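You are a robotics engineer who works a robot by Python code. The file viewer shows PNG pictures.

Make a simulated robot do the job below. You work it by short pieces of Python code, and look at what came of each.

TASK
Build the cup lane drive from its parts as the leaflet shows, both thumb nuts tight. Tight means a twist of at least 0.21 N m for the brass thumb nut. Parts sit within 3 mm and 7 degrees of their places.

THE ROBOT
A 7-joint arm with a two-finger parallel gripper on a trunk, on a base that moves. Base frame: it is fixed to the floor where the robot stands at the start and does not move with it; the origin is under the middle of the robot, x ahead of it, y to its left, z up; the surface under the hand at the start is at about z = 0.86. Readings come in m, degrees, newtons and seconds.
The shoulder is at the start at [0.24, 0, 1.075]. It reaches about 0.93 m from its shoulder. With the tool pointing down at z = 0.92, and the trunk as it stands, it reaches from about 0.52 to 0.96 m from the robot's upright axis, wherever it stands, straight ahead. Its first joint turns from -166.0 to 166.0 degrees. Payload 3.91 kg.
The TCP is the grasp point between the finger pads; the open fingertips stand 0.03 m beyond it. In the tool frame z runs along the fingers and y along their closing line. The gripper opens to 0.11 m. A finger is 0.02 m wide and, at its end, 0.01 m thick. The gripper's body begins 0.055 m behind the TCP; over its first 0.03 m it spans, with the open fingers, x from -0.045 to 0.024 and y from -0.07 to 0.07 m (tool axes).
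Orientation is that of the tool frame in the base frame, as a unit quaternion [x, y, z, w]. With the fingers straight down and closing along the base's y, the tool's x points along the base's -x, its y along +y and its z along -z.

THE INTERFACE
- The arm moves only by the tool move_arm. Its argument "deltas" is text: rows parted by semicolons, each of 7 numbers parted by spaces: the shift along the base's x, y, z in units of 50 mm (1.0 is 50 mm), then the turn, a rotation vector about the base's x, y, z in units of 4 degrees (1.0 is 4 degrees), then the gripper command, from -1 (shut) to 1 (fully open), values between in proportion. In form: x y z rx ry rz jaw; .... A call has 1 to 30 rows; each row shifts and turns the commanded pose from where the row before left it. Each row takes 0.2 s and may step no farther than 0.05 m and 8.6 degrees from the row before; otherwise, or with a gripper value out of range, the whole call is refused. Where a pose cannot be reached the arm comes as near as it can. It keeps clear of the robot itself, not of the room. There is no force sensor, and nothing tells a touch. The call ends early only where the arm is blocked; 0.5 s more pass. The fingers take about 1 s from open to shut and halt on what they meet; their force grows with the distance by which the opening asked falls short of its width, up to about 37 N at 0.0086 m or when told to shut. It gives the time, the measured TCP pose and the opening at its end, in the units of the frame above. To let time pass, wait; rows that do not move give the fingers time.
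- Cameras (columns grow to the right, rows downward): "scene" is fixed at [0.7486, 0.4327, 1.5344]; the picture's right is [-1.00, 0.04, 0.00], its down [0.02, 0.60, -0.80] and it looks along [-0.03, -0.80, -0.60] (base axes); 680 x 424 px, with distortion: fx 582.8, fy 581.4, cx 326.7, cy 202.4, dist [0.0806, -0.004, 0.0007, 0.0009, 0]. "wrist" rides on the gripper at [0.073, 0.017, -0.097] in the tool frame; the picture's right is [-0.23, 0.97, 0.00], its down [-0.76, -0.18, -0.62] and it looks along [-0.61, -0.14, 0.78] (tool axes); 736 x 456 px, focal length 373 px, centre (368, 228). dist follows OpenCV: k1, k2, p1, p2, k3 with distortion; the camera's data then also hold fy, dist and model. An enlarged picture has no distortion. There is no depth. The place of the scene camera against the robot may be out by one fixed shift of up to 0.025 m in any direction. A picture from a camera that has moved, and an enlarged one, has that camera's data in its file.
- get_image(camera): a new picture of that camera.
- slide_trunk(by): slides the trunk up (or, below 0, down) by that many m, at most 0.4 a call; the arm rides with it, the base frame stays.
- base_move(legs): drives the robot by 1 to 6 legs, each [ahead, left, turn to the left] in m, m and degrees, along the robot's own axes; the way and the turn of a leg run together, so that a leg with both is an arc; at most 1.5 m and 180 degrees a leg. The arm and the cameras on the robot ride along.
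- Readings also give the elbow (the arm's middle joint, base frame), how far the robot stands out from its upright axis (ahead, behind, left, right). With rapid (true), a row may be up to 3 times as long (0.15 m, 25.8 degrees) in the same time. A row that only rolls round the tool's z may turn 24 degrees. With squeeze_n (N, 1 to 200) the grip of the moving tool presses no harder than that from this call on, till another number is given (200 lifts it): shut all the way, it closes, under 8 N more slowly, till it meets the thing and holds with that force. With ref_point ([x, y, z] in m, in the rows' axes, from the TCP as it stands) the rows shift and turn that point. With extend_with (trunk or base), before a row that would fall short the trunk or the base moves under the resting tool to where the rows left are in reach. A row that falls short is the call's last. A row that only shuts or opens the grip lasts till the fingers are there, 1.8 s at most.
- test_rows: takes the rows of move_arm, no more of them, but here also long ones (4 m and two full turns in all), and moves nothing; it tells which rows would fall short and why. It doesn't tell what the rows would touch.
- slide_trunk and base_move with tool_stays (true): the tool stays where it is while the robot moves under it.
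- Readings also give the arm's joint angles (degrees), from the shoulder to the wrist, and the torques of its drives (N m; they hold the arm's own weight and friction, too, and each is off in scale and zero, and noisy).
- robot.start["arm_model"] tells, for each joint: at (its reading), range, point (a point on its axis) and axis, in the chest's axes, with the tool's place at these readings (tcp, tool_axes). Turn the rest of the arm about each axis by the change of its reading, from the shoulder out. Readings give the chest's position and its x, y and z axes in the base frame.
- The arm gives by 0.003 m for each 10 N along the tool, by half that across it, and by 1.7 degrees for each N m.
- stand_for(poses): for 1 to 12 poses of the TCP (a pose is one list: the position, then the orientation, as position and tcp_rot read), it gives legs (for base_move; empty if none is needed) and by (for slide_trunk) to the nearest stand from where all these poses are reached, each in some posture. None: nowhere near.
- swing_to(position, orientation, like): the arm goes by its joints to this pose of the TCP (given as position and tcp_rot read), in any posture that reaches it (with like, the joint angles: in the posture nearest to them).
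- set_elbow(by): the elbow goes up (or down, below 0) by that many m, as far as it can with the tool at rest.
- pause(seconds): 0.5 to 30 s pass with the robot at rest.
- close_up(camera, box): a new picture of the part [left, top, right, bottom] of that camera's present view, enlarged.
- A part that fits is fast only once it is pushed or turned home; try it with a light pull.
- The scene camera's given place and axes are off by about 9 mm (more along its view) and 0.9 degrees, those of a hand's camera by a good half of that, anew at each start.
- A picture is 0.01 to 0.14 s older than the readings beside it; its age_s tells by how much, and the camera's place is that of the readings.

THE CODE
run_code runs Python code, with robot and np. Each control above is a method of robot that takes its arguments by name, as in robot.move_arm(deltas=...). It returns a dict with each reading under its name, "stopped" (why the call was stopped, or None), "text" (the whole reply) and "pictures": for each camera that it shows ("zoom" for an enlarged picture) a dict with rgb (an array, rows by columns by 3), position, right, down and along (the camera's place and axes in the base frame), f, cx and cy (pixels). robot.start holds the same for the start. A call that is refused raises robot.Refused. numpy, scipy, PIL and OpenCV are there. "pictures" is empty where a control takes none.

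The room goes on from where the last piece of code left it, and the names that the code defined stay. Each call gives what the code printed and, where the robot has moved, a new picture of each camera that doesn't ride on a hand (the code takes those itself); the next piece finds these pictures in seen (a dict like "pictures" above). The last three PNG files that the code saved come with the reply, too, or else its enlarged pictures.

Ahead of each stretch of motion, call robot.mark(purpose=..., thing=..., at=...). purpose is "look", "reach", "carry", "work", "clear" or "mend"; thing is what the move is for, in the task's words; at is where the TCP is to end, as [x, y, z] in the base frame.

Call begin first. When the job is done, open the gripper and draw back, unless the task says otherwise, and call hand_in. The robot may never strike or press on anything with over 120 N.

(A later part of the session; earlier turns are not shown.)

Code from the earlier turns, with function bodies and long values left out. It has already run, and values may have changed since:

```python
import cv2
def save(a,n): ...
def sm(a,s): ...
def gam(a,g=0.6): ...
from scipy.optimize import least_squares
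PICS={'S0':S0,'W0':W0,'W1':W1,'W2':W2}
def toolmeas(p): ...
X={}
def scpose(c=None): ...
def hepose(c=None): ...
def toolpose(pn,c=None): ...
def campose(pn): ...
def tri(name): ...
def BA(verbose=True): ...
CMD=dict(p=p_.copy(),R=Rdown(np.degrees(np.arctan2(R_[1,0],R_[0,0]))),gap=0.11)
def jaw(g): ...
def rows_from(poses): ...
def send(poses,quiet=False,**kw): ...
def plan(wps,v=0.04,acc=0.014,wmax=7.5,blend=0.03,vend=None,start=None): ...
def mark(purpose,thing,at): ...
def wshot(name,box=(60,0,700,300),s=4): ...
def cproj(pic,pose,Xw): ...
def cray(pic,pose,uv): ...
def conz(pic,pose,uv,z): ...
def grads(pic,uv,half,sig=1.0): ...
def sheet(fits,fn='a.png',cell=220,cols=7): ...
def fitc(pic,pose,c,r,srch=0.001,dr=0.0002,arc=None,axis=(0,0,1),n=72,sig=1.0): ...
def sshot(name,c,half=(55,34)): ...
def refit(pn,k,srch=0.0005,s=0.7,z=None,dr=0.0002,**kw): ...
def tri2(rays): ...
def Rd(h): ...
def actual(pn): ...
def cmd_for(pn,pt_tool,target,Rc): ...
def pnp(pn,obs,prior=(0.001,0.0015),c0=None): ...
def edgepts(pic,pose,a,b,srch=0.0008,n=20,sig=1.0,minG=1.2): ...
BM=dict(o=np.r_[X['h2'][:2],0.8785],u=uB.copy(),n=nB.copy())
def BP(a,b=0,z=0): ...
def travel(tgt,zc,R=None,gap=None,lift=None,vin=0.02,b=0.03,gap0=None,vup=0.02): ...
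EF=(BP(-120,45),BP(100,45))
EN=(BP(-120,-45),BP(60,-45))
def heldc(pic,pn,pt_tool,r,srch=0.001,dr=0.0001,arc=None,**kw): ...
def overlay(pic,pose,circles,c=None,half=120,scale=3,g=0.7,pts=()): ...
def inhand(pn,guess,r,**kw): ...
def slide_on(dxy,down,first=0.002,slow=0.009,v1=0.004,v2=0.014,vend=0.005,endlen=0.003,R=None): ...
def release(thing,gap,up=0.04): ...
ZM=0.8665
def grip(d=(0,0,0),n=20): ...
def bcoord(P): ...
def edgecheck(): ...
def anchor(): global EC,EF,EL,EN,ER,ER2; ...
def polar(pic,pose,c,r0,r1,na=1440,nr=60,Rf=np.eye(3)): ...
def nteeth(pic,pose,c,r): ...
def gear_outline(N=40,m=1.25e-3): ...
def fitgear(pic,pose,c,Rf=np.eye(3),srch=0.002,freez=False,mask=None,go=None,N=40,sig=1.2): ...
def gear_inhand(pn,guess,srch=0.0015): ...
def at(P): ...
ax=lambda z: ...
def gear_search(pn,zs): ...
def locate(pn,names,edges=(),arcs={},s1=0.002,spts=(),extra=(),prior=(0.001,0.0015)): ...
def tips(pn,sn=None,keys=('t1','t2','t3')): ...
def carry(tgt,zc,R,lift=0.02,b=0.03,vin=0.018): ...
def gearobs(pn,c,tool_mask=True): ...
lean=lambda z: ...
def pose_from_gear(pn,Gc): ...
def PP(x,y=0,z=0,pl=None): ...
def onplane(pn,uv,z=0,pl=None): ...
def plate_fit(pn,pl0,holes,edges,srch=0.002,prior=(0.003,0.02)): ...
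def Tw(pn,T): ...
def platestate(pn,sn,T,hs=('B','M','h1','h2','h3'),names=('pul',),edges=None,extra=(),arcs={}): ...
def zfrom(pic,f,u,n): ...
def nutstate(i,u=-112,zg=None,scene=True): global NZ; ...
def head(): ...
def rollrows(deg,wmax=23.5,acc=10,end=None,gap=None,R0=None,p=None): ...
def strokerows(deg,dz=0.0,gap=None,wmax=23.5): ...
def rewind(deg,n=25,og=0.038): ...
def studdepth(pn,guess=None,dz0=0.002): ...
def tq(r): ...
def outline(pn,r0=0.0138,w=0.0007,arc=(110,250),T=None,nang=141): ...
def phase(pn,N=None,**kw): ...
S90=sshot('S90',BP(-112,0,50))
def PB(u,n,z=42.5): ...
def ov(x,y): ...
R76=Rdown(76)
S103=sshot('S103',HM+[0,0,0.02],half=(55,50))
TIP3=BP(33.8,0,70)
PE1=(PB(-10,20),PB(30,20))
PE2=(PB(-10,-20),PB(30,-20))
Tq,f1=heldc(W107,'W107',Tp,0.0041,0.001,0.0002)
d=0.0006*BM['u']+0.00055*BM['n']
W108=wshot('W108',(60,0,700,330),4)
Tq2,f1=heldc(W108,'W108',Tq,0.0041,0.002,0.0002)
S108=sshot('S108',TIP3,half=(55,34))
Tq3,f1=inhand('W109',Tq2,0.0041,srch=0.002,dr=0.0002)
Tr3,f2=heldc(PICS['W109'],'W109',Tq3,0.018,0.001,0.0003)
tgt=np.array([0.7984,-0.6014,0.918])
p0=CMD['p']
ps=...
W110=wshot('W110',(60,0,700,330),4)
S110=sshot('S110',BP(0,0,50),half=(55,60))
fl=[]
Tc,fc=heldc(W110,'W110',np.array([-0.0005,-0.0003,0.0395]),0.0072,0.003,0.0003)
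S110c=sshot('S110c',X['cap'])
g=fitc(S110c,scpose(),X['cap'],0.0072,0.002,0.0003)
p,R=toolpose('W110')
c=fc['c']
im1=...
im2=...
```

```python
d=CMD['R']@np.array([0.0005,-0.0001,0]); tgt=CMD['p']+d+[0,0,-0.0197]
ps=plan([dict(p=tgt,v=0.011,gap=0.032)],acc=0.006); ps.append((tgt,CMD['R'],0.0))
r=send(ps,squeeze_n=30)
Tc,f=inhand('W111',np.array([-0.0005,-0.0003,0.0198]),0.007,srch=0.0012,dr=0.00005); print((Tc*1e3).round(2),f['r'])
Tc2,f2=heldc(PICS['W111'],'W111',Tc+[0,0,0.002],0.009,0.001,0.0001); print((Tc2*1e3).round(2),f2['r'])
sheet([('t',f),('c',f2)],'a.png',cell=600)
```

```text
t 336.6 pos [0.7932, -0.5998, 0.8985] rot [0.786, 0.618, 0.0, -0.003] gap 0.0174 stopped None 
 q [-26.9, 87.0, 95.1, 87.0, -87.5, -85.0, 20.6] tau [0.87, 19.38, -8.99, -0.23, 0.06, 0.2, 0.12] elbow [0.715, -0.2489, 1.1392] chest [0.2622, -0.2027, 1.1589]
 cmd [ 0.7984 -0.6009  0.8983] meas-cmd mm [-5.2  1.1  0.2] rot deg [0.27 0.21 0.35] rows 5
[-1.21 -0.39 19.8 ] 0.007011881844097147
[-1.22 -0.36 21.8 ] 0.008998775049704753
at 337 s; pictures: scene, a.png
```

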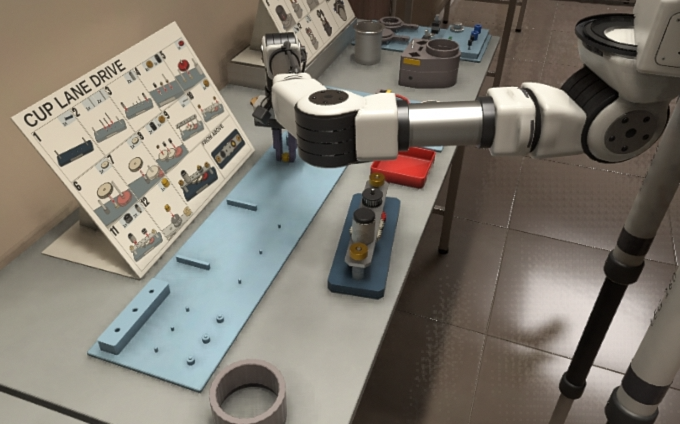

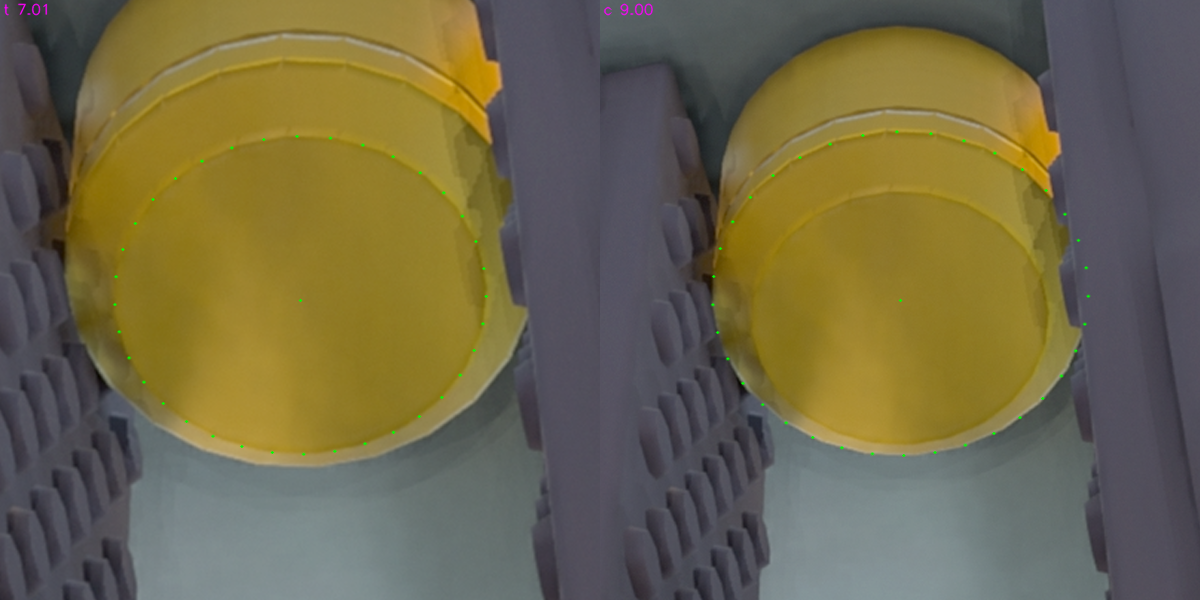

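```python
tgt=np.r_[(np.array([0.6416,-0.3745,0])-0.00095*BM['u'])[:2],0.9853]
mark('carry','yellow cap',tgt-[0,0,0.015])
r=send(carry(tgt,1.005,R76,lift=0.02))
W112=wshot('W112',(60,0,700,330),4); save(sm(gam(W112['rgb'],.7),0.6),'a.png')
S112=sshot('S112',TIP3,half=(55,34)); save(cv2.resize(gam(S112['rgb'],.7),None,fx=1.6,fy=1.6,interpolation=cv2.INTER_CUBIC),'b.png')
ff=locate('W112',['stR2','t2','ph2'],[PE1,PE2,EF,EN],s1=0.003)
p,R=toolpose('W112')
Tc3,f1=heldc(W112,'W112',Tc,0.007,0.0008,0.00005); print('in hand',(Tc3*1e3).round(2),f1['r'],bcoord(f1['c']).round(2),'bottom',bcoord(p+R@(Tc3+[0,0,0.013])).round(2))
Tc4,f2=heldc(W112,'W112',Tc3+[0,0,0.002],0.009,0.0006,0.0001); print((Tc4*1e3).round(2),f2['r'])
f3=fitc(W112,campose('W112'),BP(33.8,0.2,59.3),0.018,0.001,0.0002); print('pulley',bcoord(f3['c']).round(2),f3['r'])
cb=p+R@(Tc3+[0,0,0.013])
save(overlay(W112,campose('W112'),[(cb,0.009),(TIP3,0.003),(p+R@Tc3,0.007),(BP(33.8,0.2,59.3),0.0041),(f3['c'],0.018)],c=cb,half=(240,240),scale=2.2),'c.png')
```

```text
t 339.8 pos [0.6374, -0.3724, 0.9864] rot [0.786, 0.618, 0.0, -0.003] gap 0.0169 stopped None 
 q [-67.5, 92.5, 84.6, 139.7, -96.0, -91.7, 8.6] tau [0.63, 12.44, -7.28, -0.97, 0.09, 0.28, 0.09] elbow [0.6359, -0.0128, 1.1791] chest [0.2626, -0.2035, 1.1577]
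 cmd [ 0.6418 -0.3736  0.9853] meas-cmd mm [-4.4  1.2  1.1] rot deg [0.27 0.21 0.35] rows 14
W112 res {'stR2': (1.0, 0.5), 't2': (1.5, 0.0), 'ph2': (-0.3, -0.7)} edges n=56 med 0.4
 tool [ 0.6378 -0.3723  0.9871] sd mm [0.1  0.12 0.19] act-cmd [-3.99  1.29  1.79] z-axis mrad [-3.3  5.2] vs reading [0.5 0.3 1.1] [-0.02  0.01 -0.02]
in hand [-1.2 -0.4 19.8] 0.007000545169720344 [33.81 -0.29 88.45] bottom [33.75 -0.35 75.45]
[-1.05 -0.38 21.8 ] 0.00902286981297421
pulley [33.42  0.21 59.3 ] 0.01795851580762823
at 340 s; pictures: scene, a.png, b.png, c.png
```

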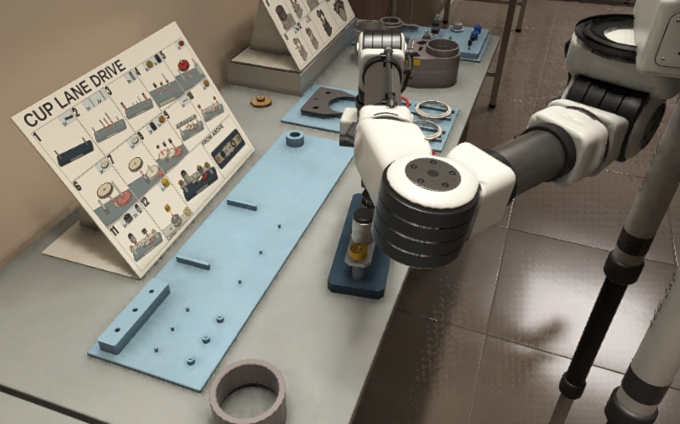

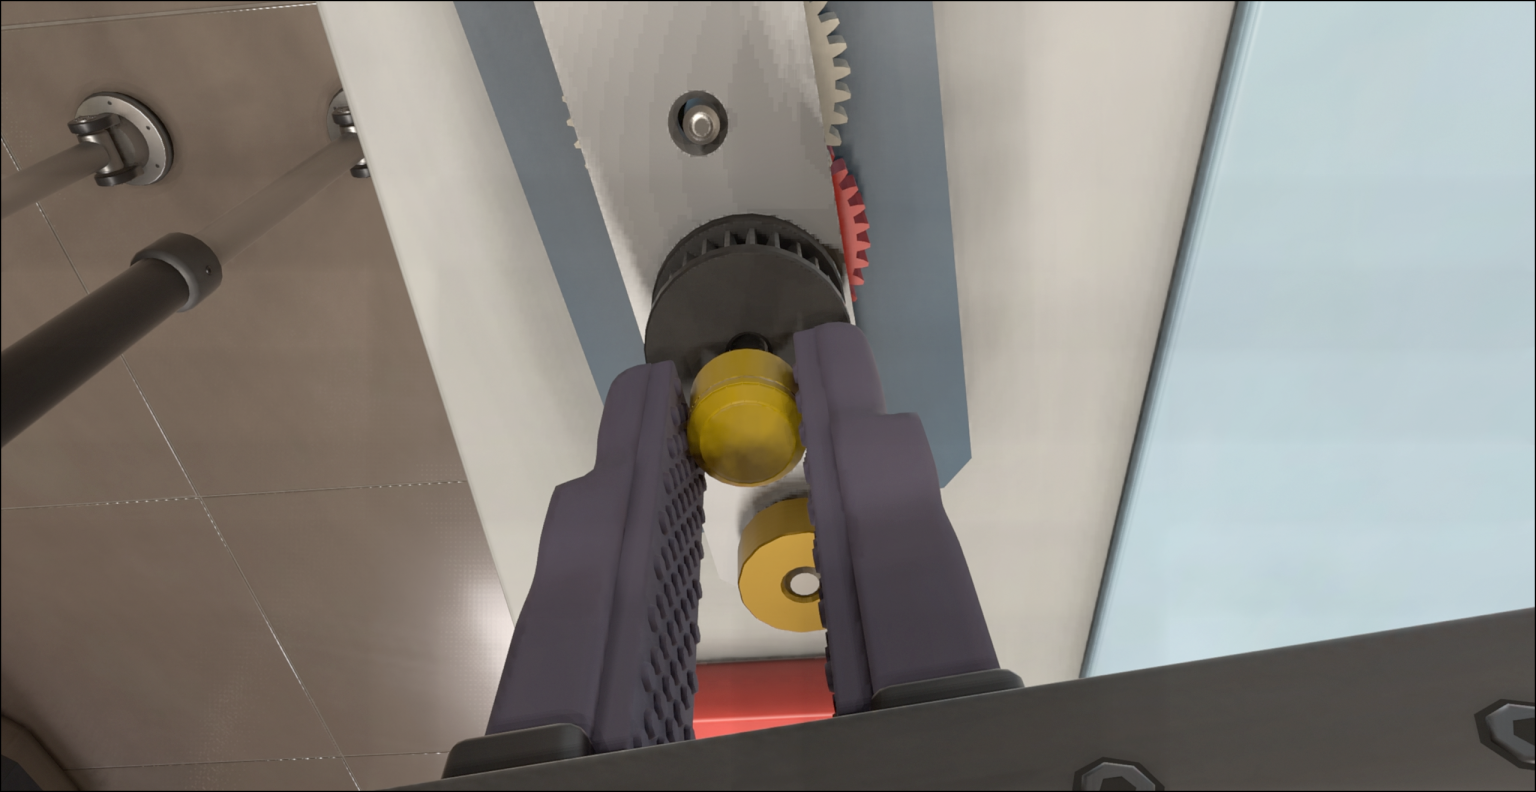

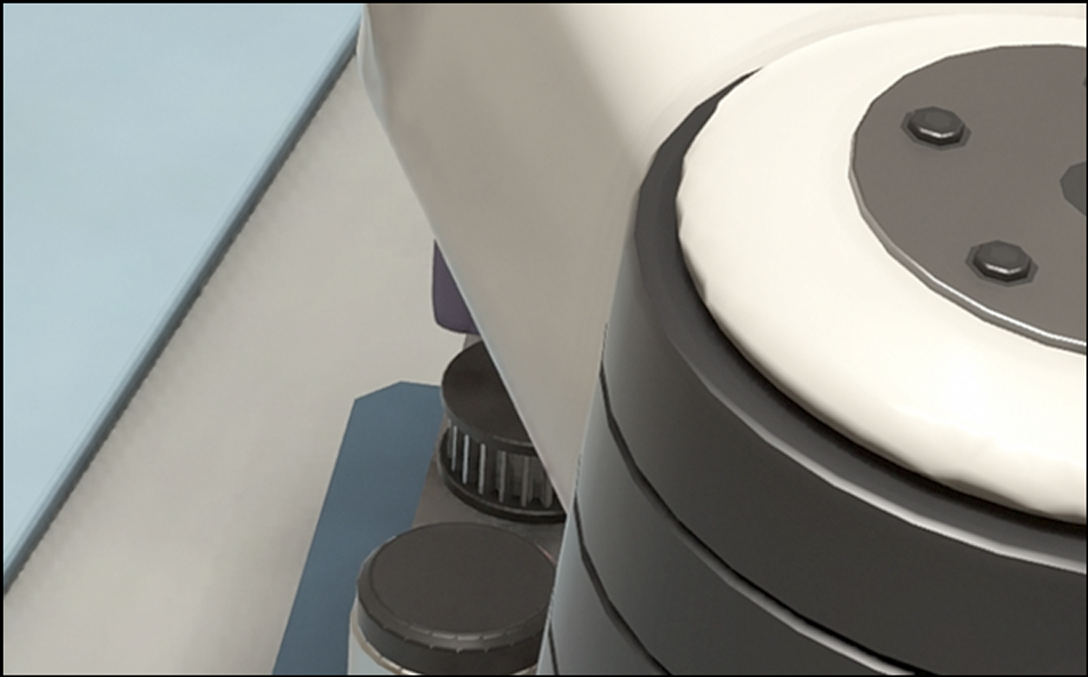

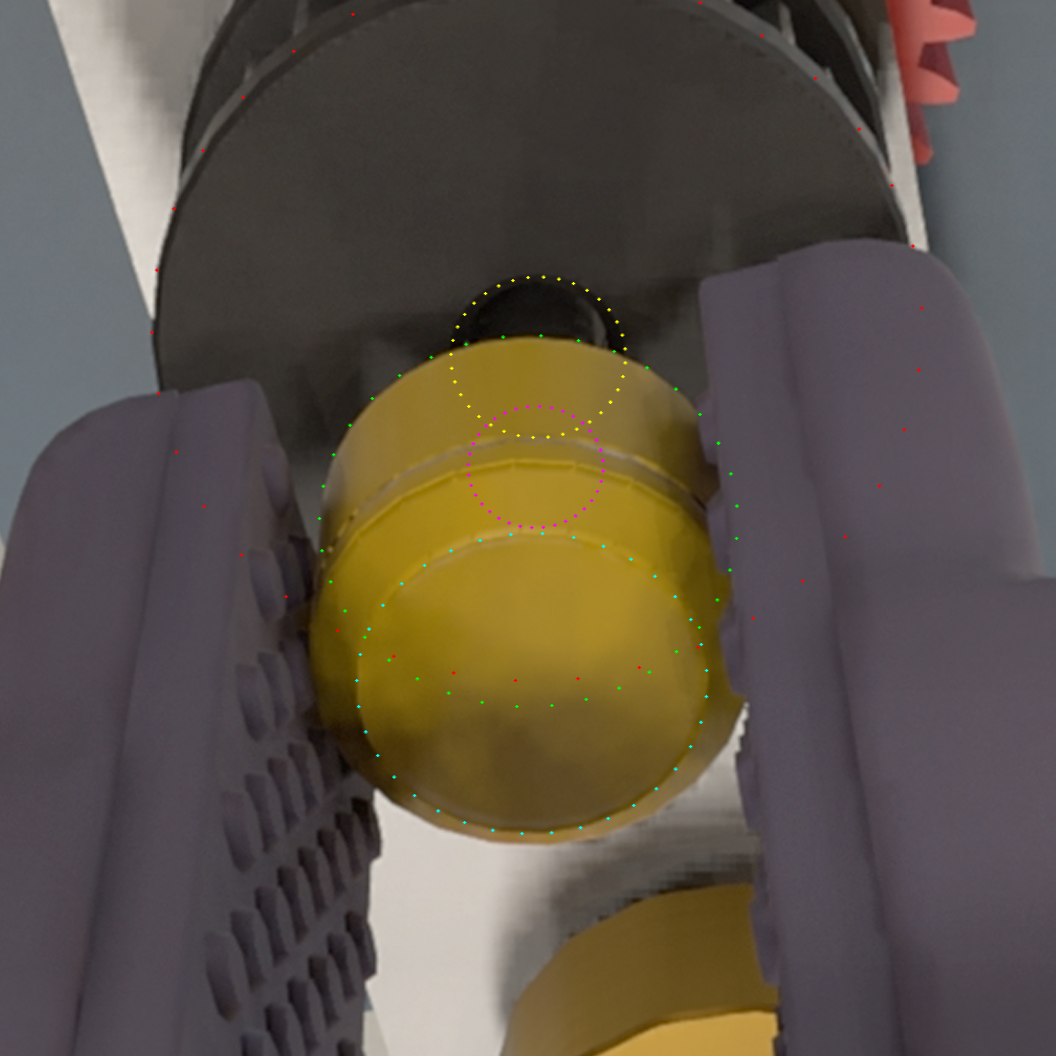

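```python
def capstate(i):
    W=wshot('W%d'%i,(60,0,700,330),4); pn='W%d'%i
    locate(pn,['t2','ph2','stR2'],[PE1,PE2,EF,EN],s1=0.003); p,R=toolpose(pn)
    T,f=heldc(W,pn,Tc3,0.007,0.002,0.00005); print('in hand',(T*1e3).round(2),round(f['r']*1e3,3),'top',bcoord(f['c']).round(2))
    o=least_squares(lambda z:cproj(W,campose(pn),BP(33.8,0.1,z[0]))-f['uv'],[73.]); print('top z if on shaft axis',o.x.round(2),o.fun.round(1))
    save(overlay(W,campose(pn),[(f['c'],0.007),(BP(33.8,0.1,59.3),0.009),(BP(33.8,0.2,59.3),0.018)],c=BP(33.8,0,63),half=(260,260),scale=2),'c.png')
r=send(slide_on(0.0004*BM['n'],0.0155,first=0.002,slow=0.009,v1=0.004))
capstate(113)
```

```text
t 341.0 pos [0.6371, -0.3735, 0.9692] rot [0.786, 0.618, 0.0, -0.003] gap 0.0169 stopped None 
 q [-67.6, 93.0, 86.4, 139.8, -94.9, -90.2, 8.7] tau [1.23, 11.9, -6.29, -1.26, 0.2, 0.21, 0.23] elbow [0.6361, -0.01, 1.1741] chest [0.2629, -0.2031, 1.1523]
 cmd [ 0.6422 -0.3737  0.9698] meas-cmd mm [-5.1  0.2 -0.6] rot deg [0.27 0.21 0.35] rows 5
W113 res {'t2': (1.7, 0.2), 'ph2': (-0.3, -0.5), 'stR2': (0.7, -0.1)} edges n=57 med 0.5
 tool [ 0.638  -0.372   0.9722] sd mm [0.08 0.1  0.16] act-cmd [-4.21  1.65  2.44] z-axis mrad [-2.9  2.8] vs reading [ 0.6  1.2 -0.1] [ 0.01  0.   -0.04]
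in hand [-1.2  -0.39 19.8 ] 7.007 top [33.56 -0.16 73.59]
top z if on shaft axis [73.3] [ 3.5 -0.1]
at 341 s; pictures: scene, c.png
```

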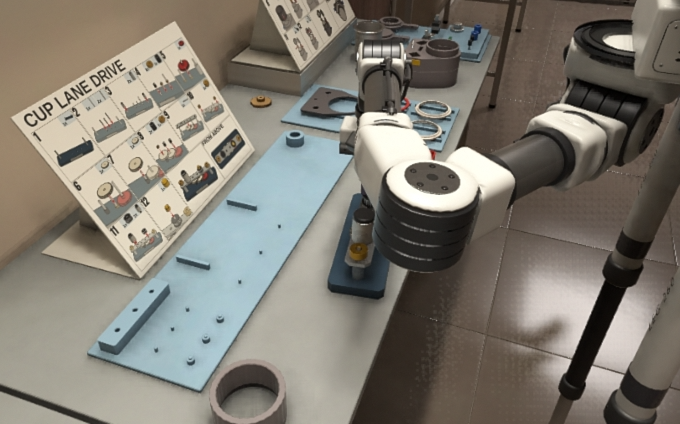

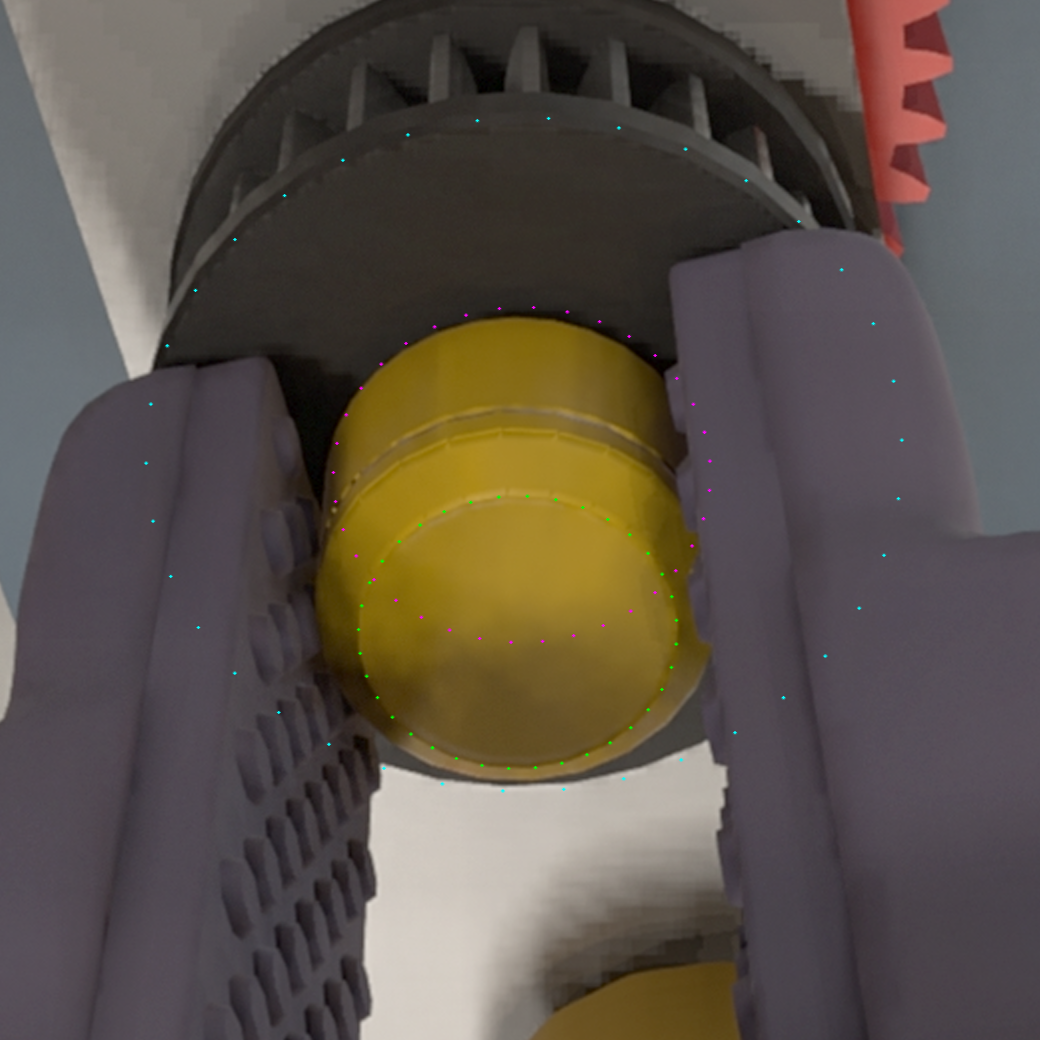

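```python
mark('work','yellow cap',CMD['p']-[0,0,0.001])
r=send(plan([dict(p=CMD['p']+[0,0,-0.0048],v=0.002)],acc=0.005))
capstate(114)
```

```text
t 341.7 pos [0.6372, -0.3737, 0.9691] rot [0.786, 0.618, 0.0, -0.001] gap 0.0169 stopped None 
 q [-67.6, 92.9, 86.4, 139.8, -94.7, -90.2, 8.7] tau [1.22, 10.86, -3.17, -0.56, 0.22, 0.29, 0.11] elbow [0.6327, -0.0121, 1.1724] chest [0.2625, -0.2028, 1.1525]
 cmd [ 0.6422 -0.3737  0.965 ] meas-cmd mm [-5.  -0.   4.1] rot deg [0.09 0.07 0.35] rows 3
W114 res {'t2': (1.6, 0.2), 'ph2': (-0.4, -0.3), 'stR2': (1.1, -0.2)} edges n=57 med 0.6
 tool [ 0.6381 -0.3722  0.9721] sd mm [0.08 0.1  0.16] act-cmd [-4.11  1.51  7.13] z-axis mrad [-1.4  1.6] vs reading [-0.3  0.3 -0.4] [ 0.01 -0.01  0.01]
in hand [-1.21 -0.38 19.8 ] 7.007 top [33.69  0.01 73.49]
top z if on shaft axis [73.35] [ 1.3 -0. ]
at 342 s; pictures: scene, c.png
```

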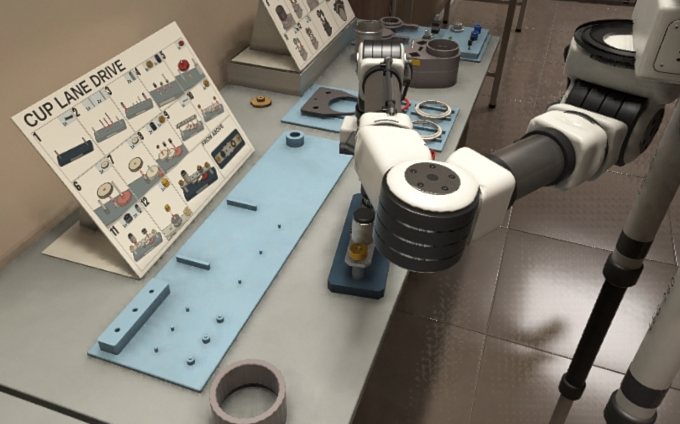

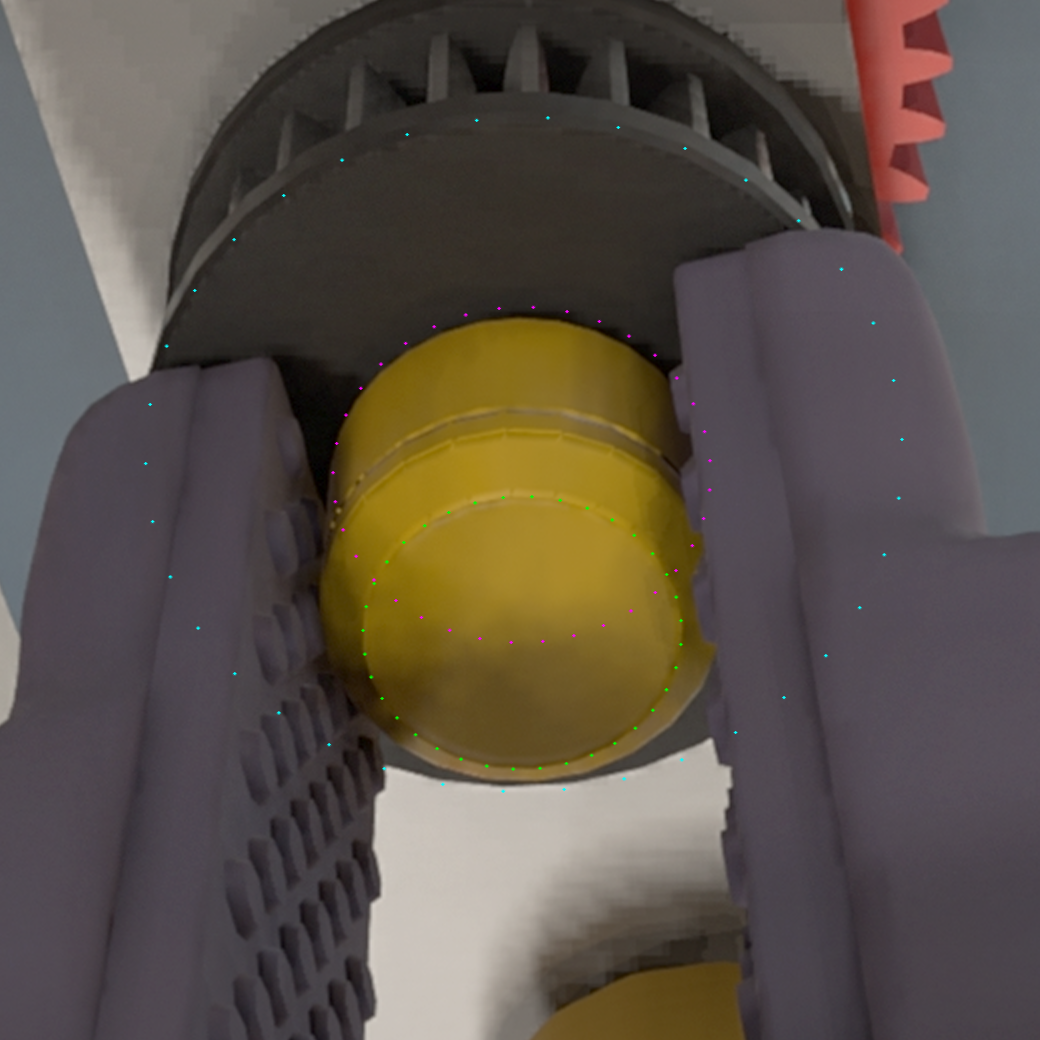

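```python
tgt=np.array([0.665,-0.285,1.11])
mark('clear','yellow cap',tgt)
p1=CMD['p']+[0,0,0.005]
send([(p1-[0,0,0.002],CMD['R'],0.0),(p1,CMD['R'],0.0),(p1,CMD['R'],0.042)],quiet=True)
Tz,fz=inhand('W115',Tc3,0.007,srch=0.002,dr=0.00005); print('released cap',(Tz*1e3).round(2),fz['r'])
ps=plan([dict(p=p1+[0,0,0.02],v=0.016,b=0),dict(p=p1+[0,0,0.085],gap=0.08,b=0.04,v=0.03),dict(p=tgt,gap=0.11,v=0.03)])
t=robot.test_rows(deltas='; '.join(rows_from(ps))); print(t['text'][:300])
assert 'every row is in reach' in t['text']
r=send(ps,squeeze_n=200)
W116=wshot('W116',(130,0,610,330),4); save(sm(gam(W116['rgb'],.7),0.8),'a.png')
S116=sshot('S116',BP(-12,0,45),half=(55,68)); save(cv2.resize(gam(S116['rgb'],.7),None,fx=1.5,fy=1.5,interpolation=cv2.INTER_CUBIC),'b.png')
```

```text
released cap [-1.8  -0.62 19.8 ] 0.007049993846850307
every row is in reach
t 345.2 pos [0.66, -0.2846, 1.1111] rot [0.788, 0.615, -0.001, 0.002] gap 0.1082 stopped None 
 q [-84.4, 101.1, 64.6, 133.7, -115.8, -99.5, 27.3] tau [0.92, 12.94, -7.02, -3.83, 0.13, 0.13, 0.18] elbow [0.5513, 0.0534, 1.239] chest [0.2635, -0.2017, 1.1549]
 cmd [ 0.665 -0.285  1.11 ] meas-cmd mm [-5.   0.4  1.1] rot deg [-0.25 -0.05 -0.06] rows 9
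at 345 s; pictures: scene, a.png, b.png
```

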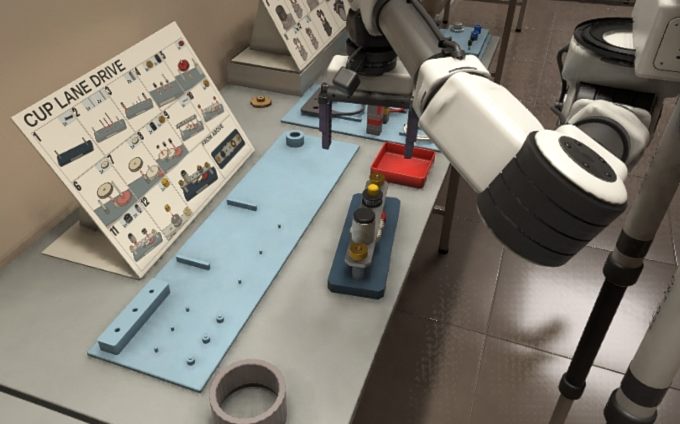

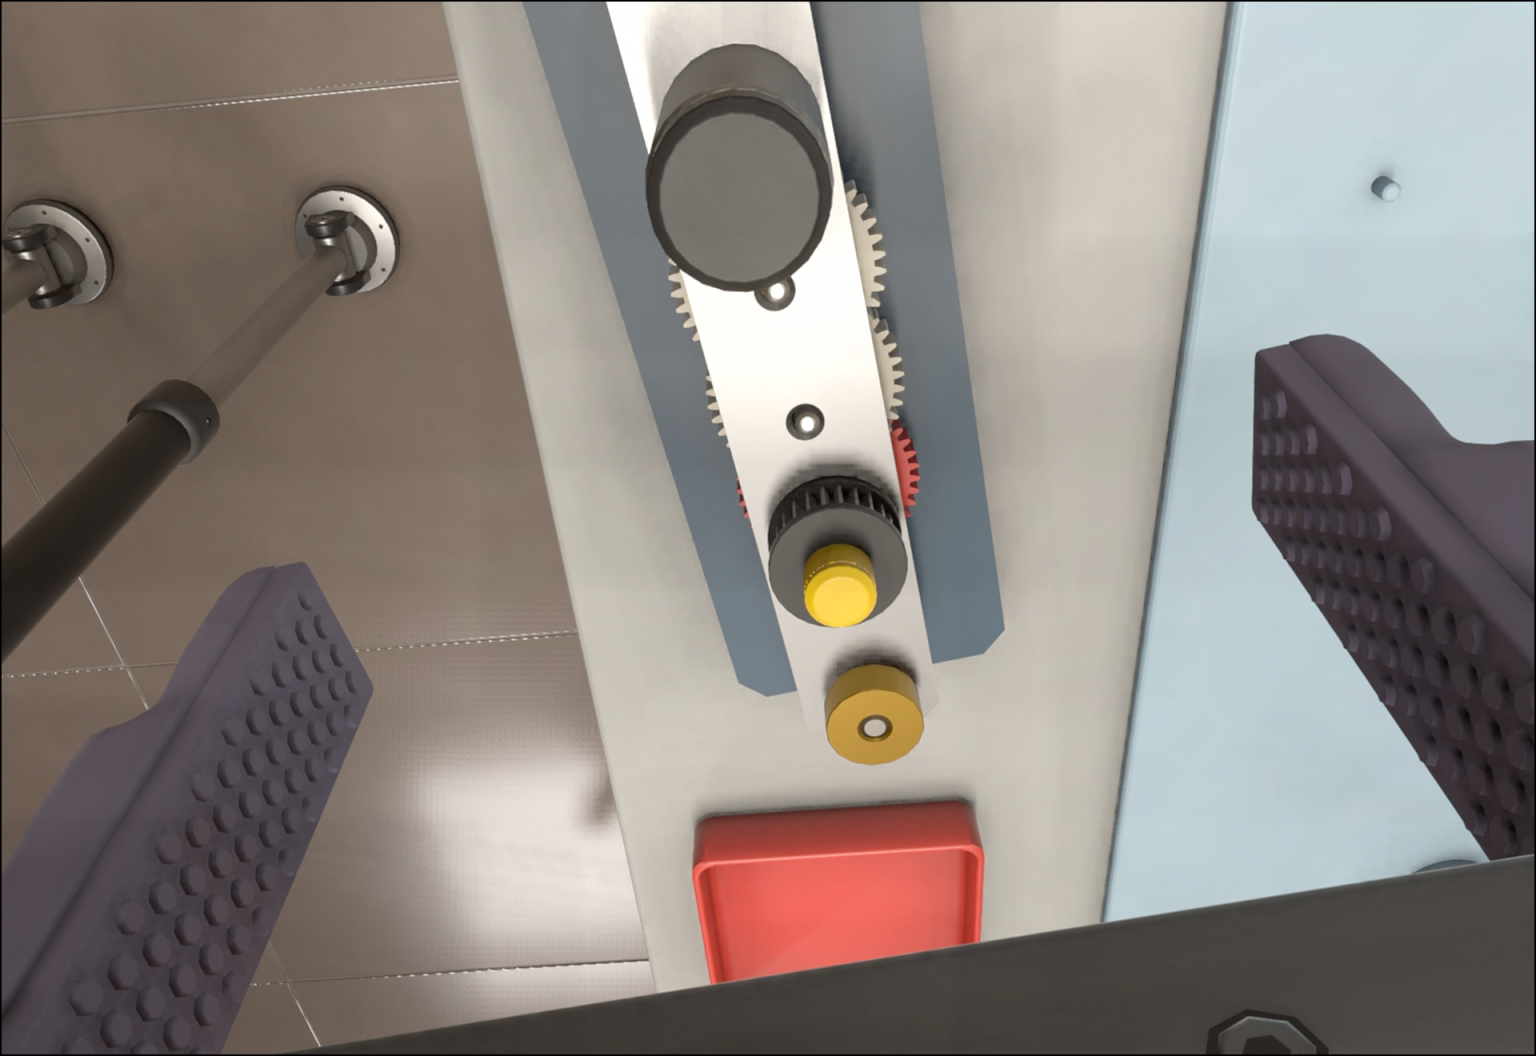

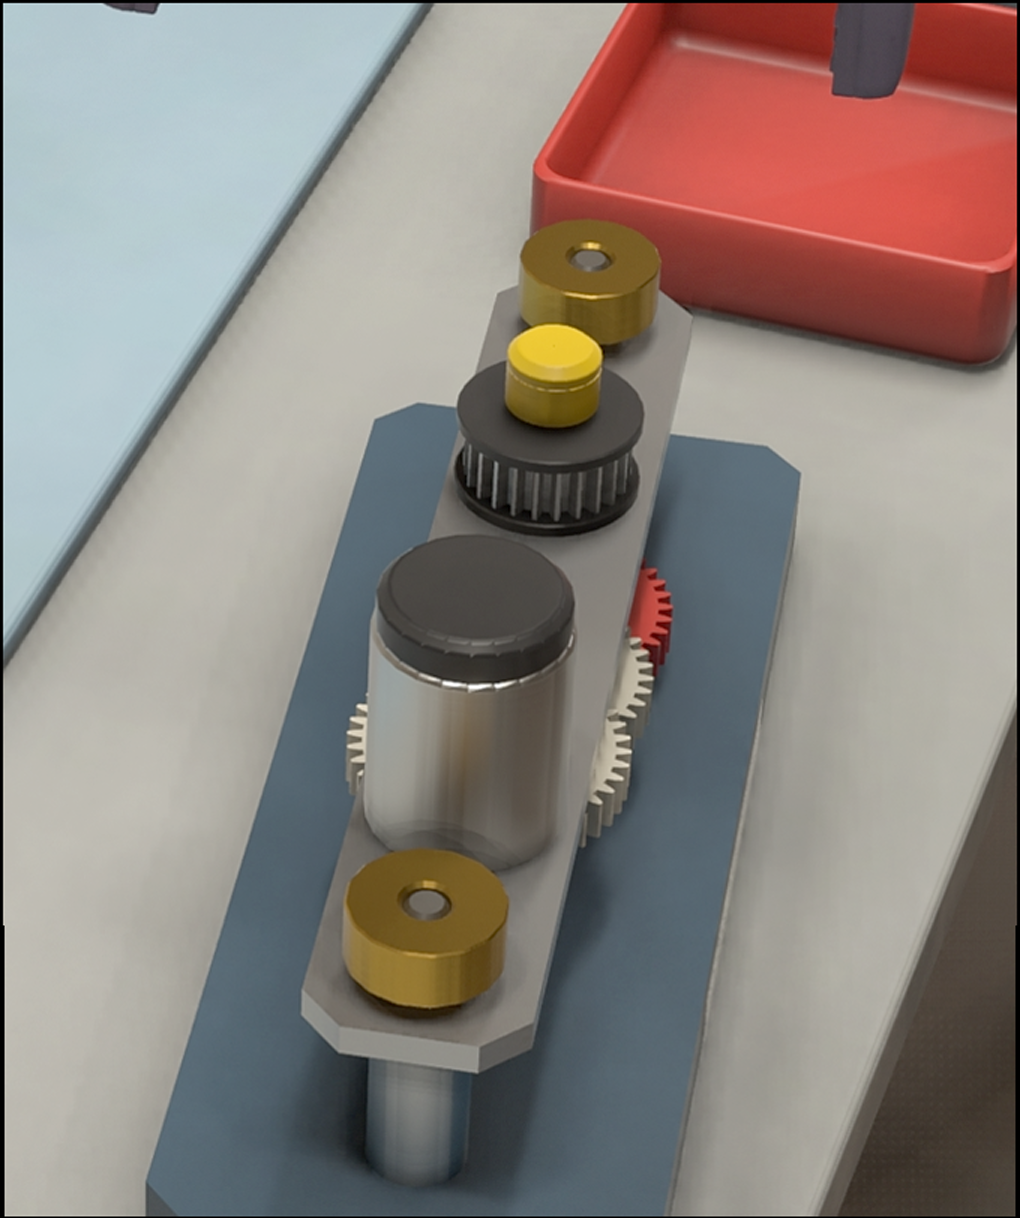

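```python
fl=[]
for k,(u,n,z,rr) in dict(cap=(33.8,0.1,73.5,0.007),pul=(33.8,0.1,59.3,0.018),mot=(-67.6,-0.6,92.5,0.0152),nL=(-112,-0.2,58.7,0.0136),nR=(88,0.1,58.7,0.0136)).items():
    f=fitc(S116,scpose(),BP(u,n,z),rr,0.001,0.00015); print(k,bcoord(f['c']).round(2),round(f['r']*1e3,2),'z if on axis',round(zfrom(S116,f,u,n)[0],2)); fl.append((k,f))
ims=[overlay(S,scpose(),[],c=BP(-112,0,54),half=(70,62),scale=3.5) for S in (S90,S110,S116)]
ims2=[overlay(S,scpose(),[],c=BP(88,0,54),half=(70,62),scale=3.5) for S in (S103,S110,S116)]
save(np.vstack([np.hstack(ims),np.hstack(ims2)]),'a.png')
now=robot.get_image(camera='scene')['pictures']['scene']['rgb']
save(np.hstack([robot.start['pictures']['scene']['rgb'],now]),'b.png'); sheet(fl,'c.png',cell=300)
```

```text
cap [34.72  0.11 73.5 ] 7.15 z if on axis 74.14
pul [33.68  0.16 59.3 ] 17.93 z if on axis 59.22
mot [-67.31   0.05  92.5 ] 15.13 z if on axis 92.79
nL [-111.68   -0.21   58.7 ] 13.63 z if on axis 58.98
nR [88.05  0.35 58.7 ] 13.63 z if on axis 58.75
at 345 s; pictures: a.png, b.png, c.png
```

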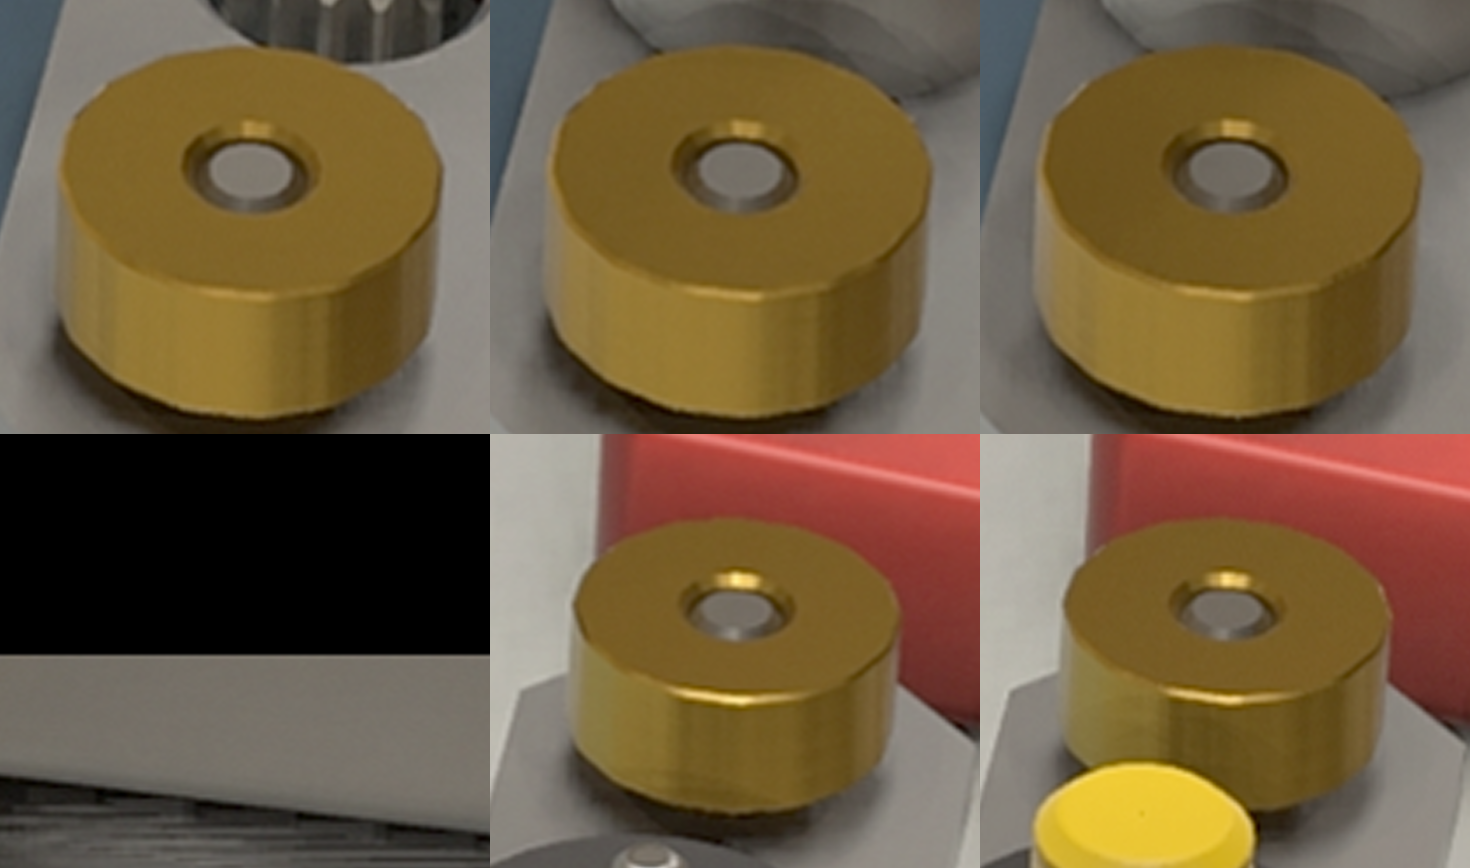

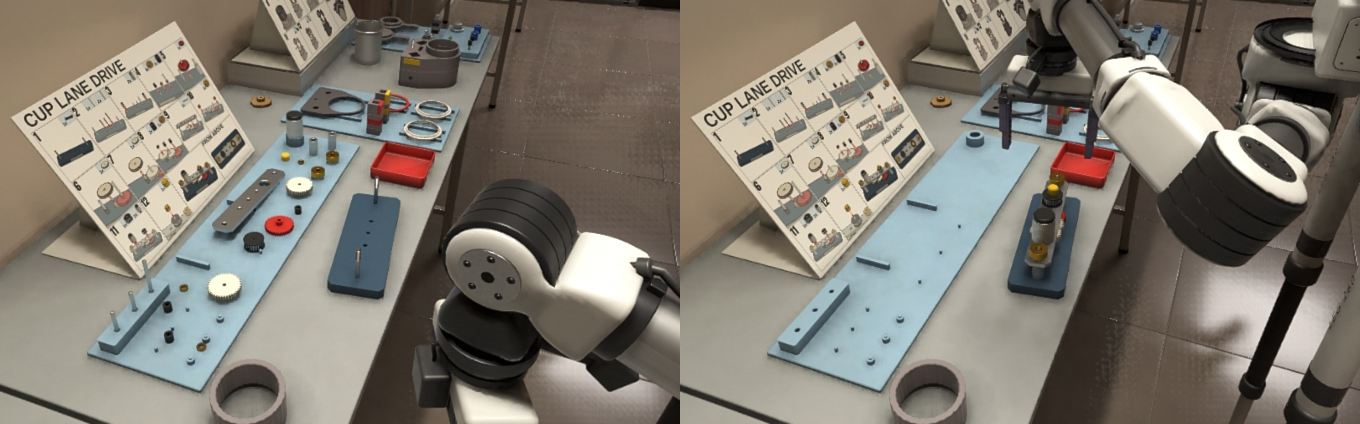

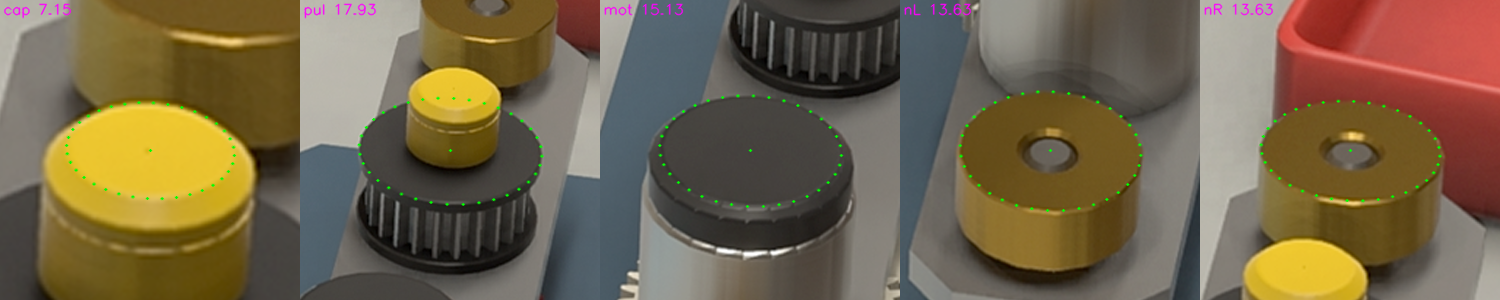

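Request:
hand_in()

```text
Handed in.
```

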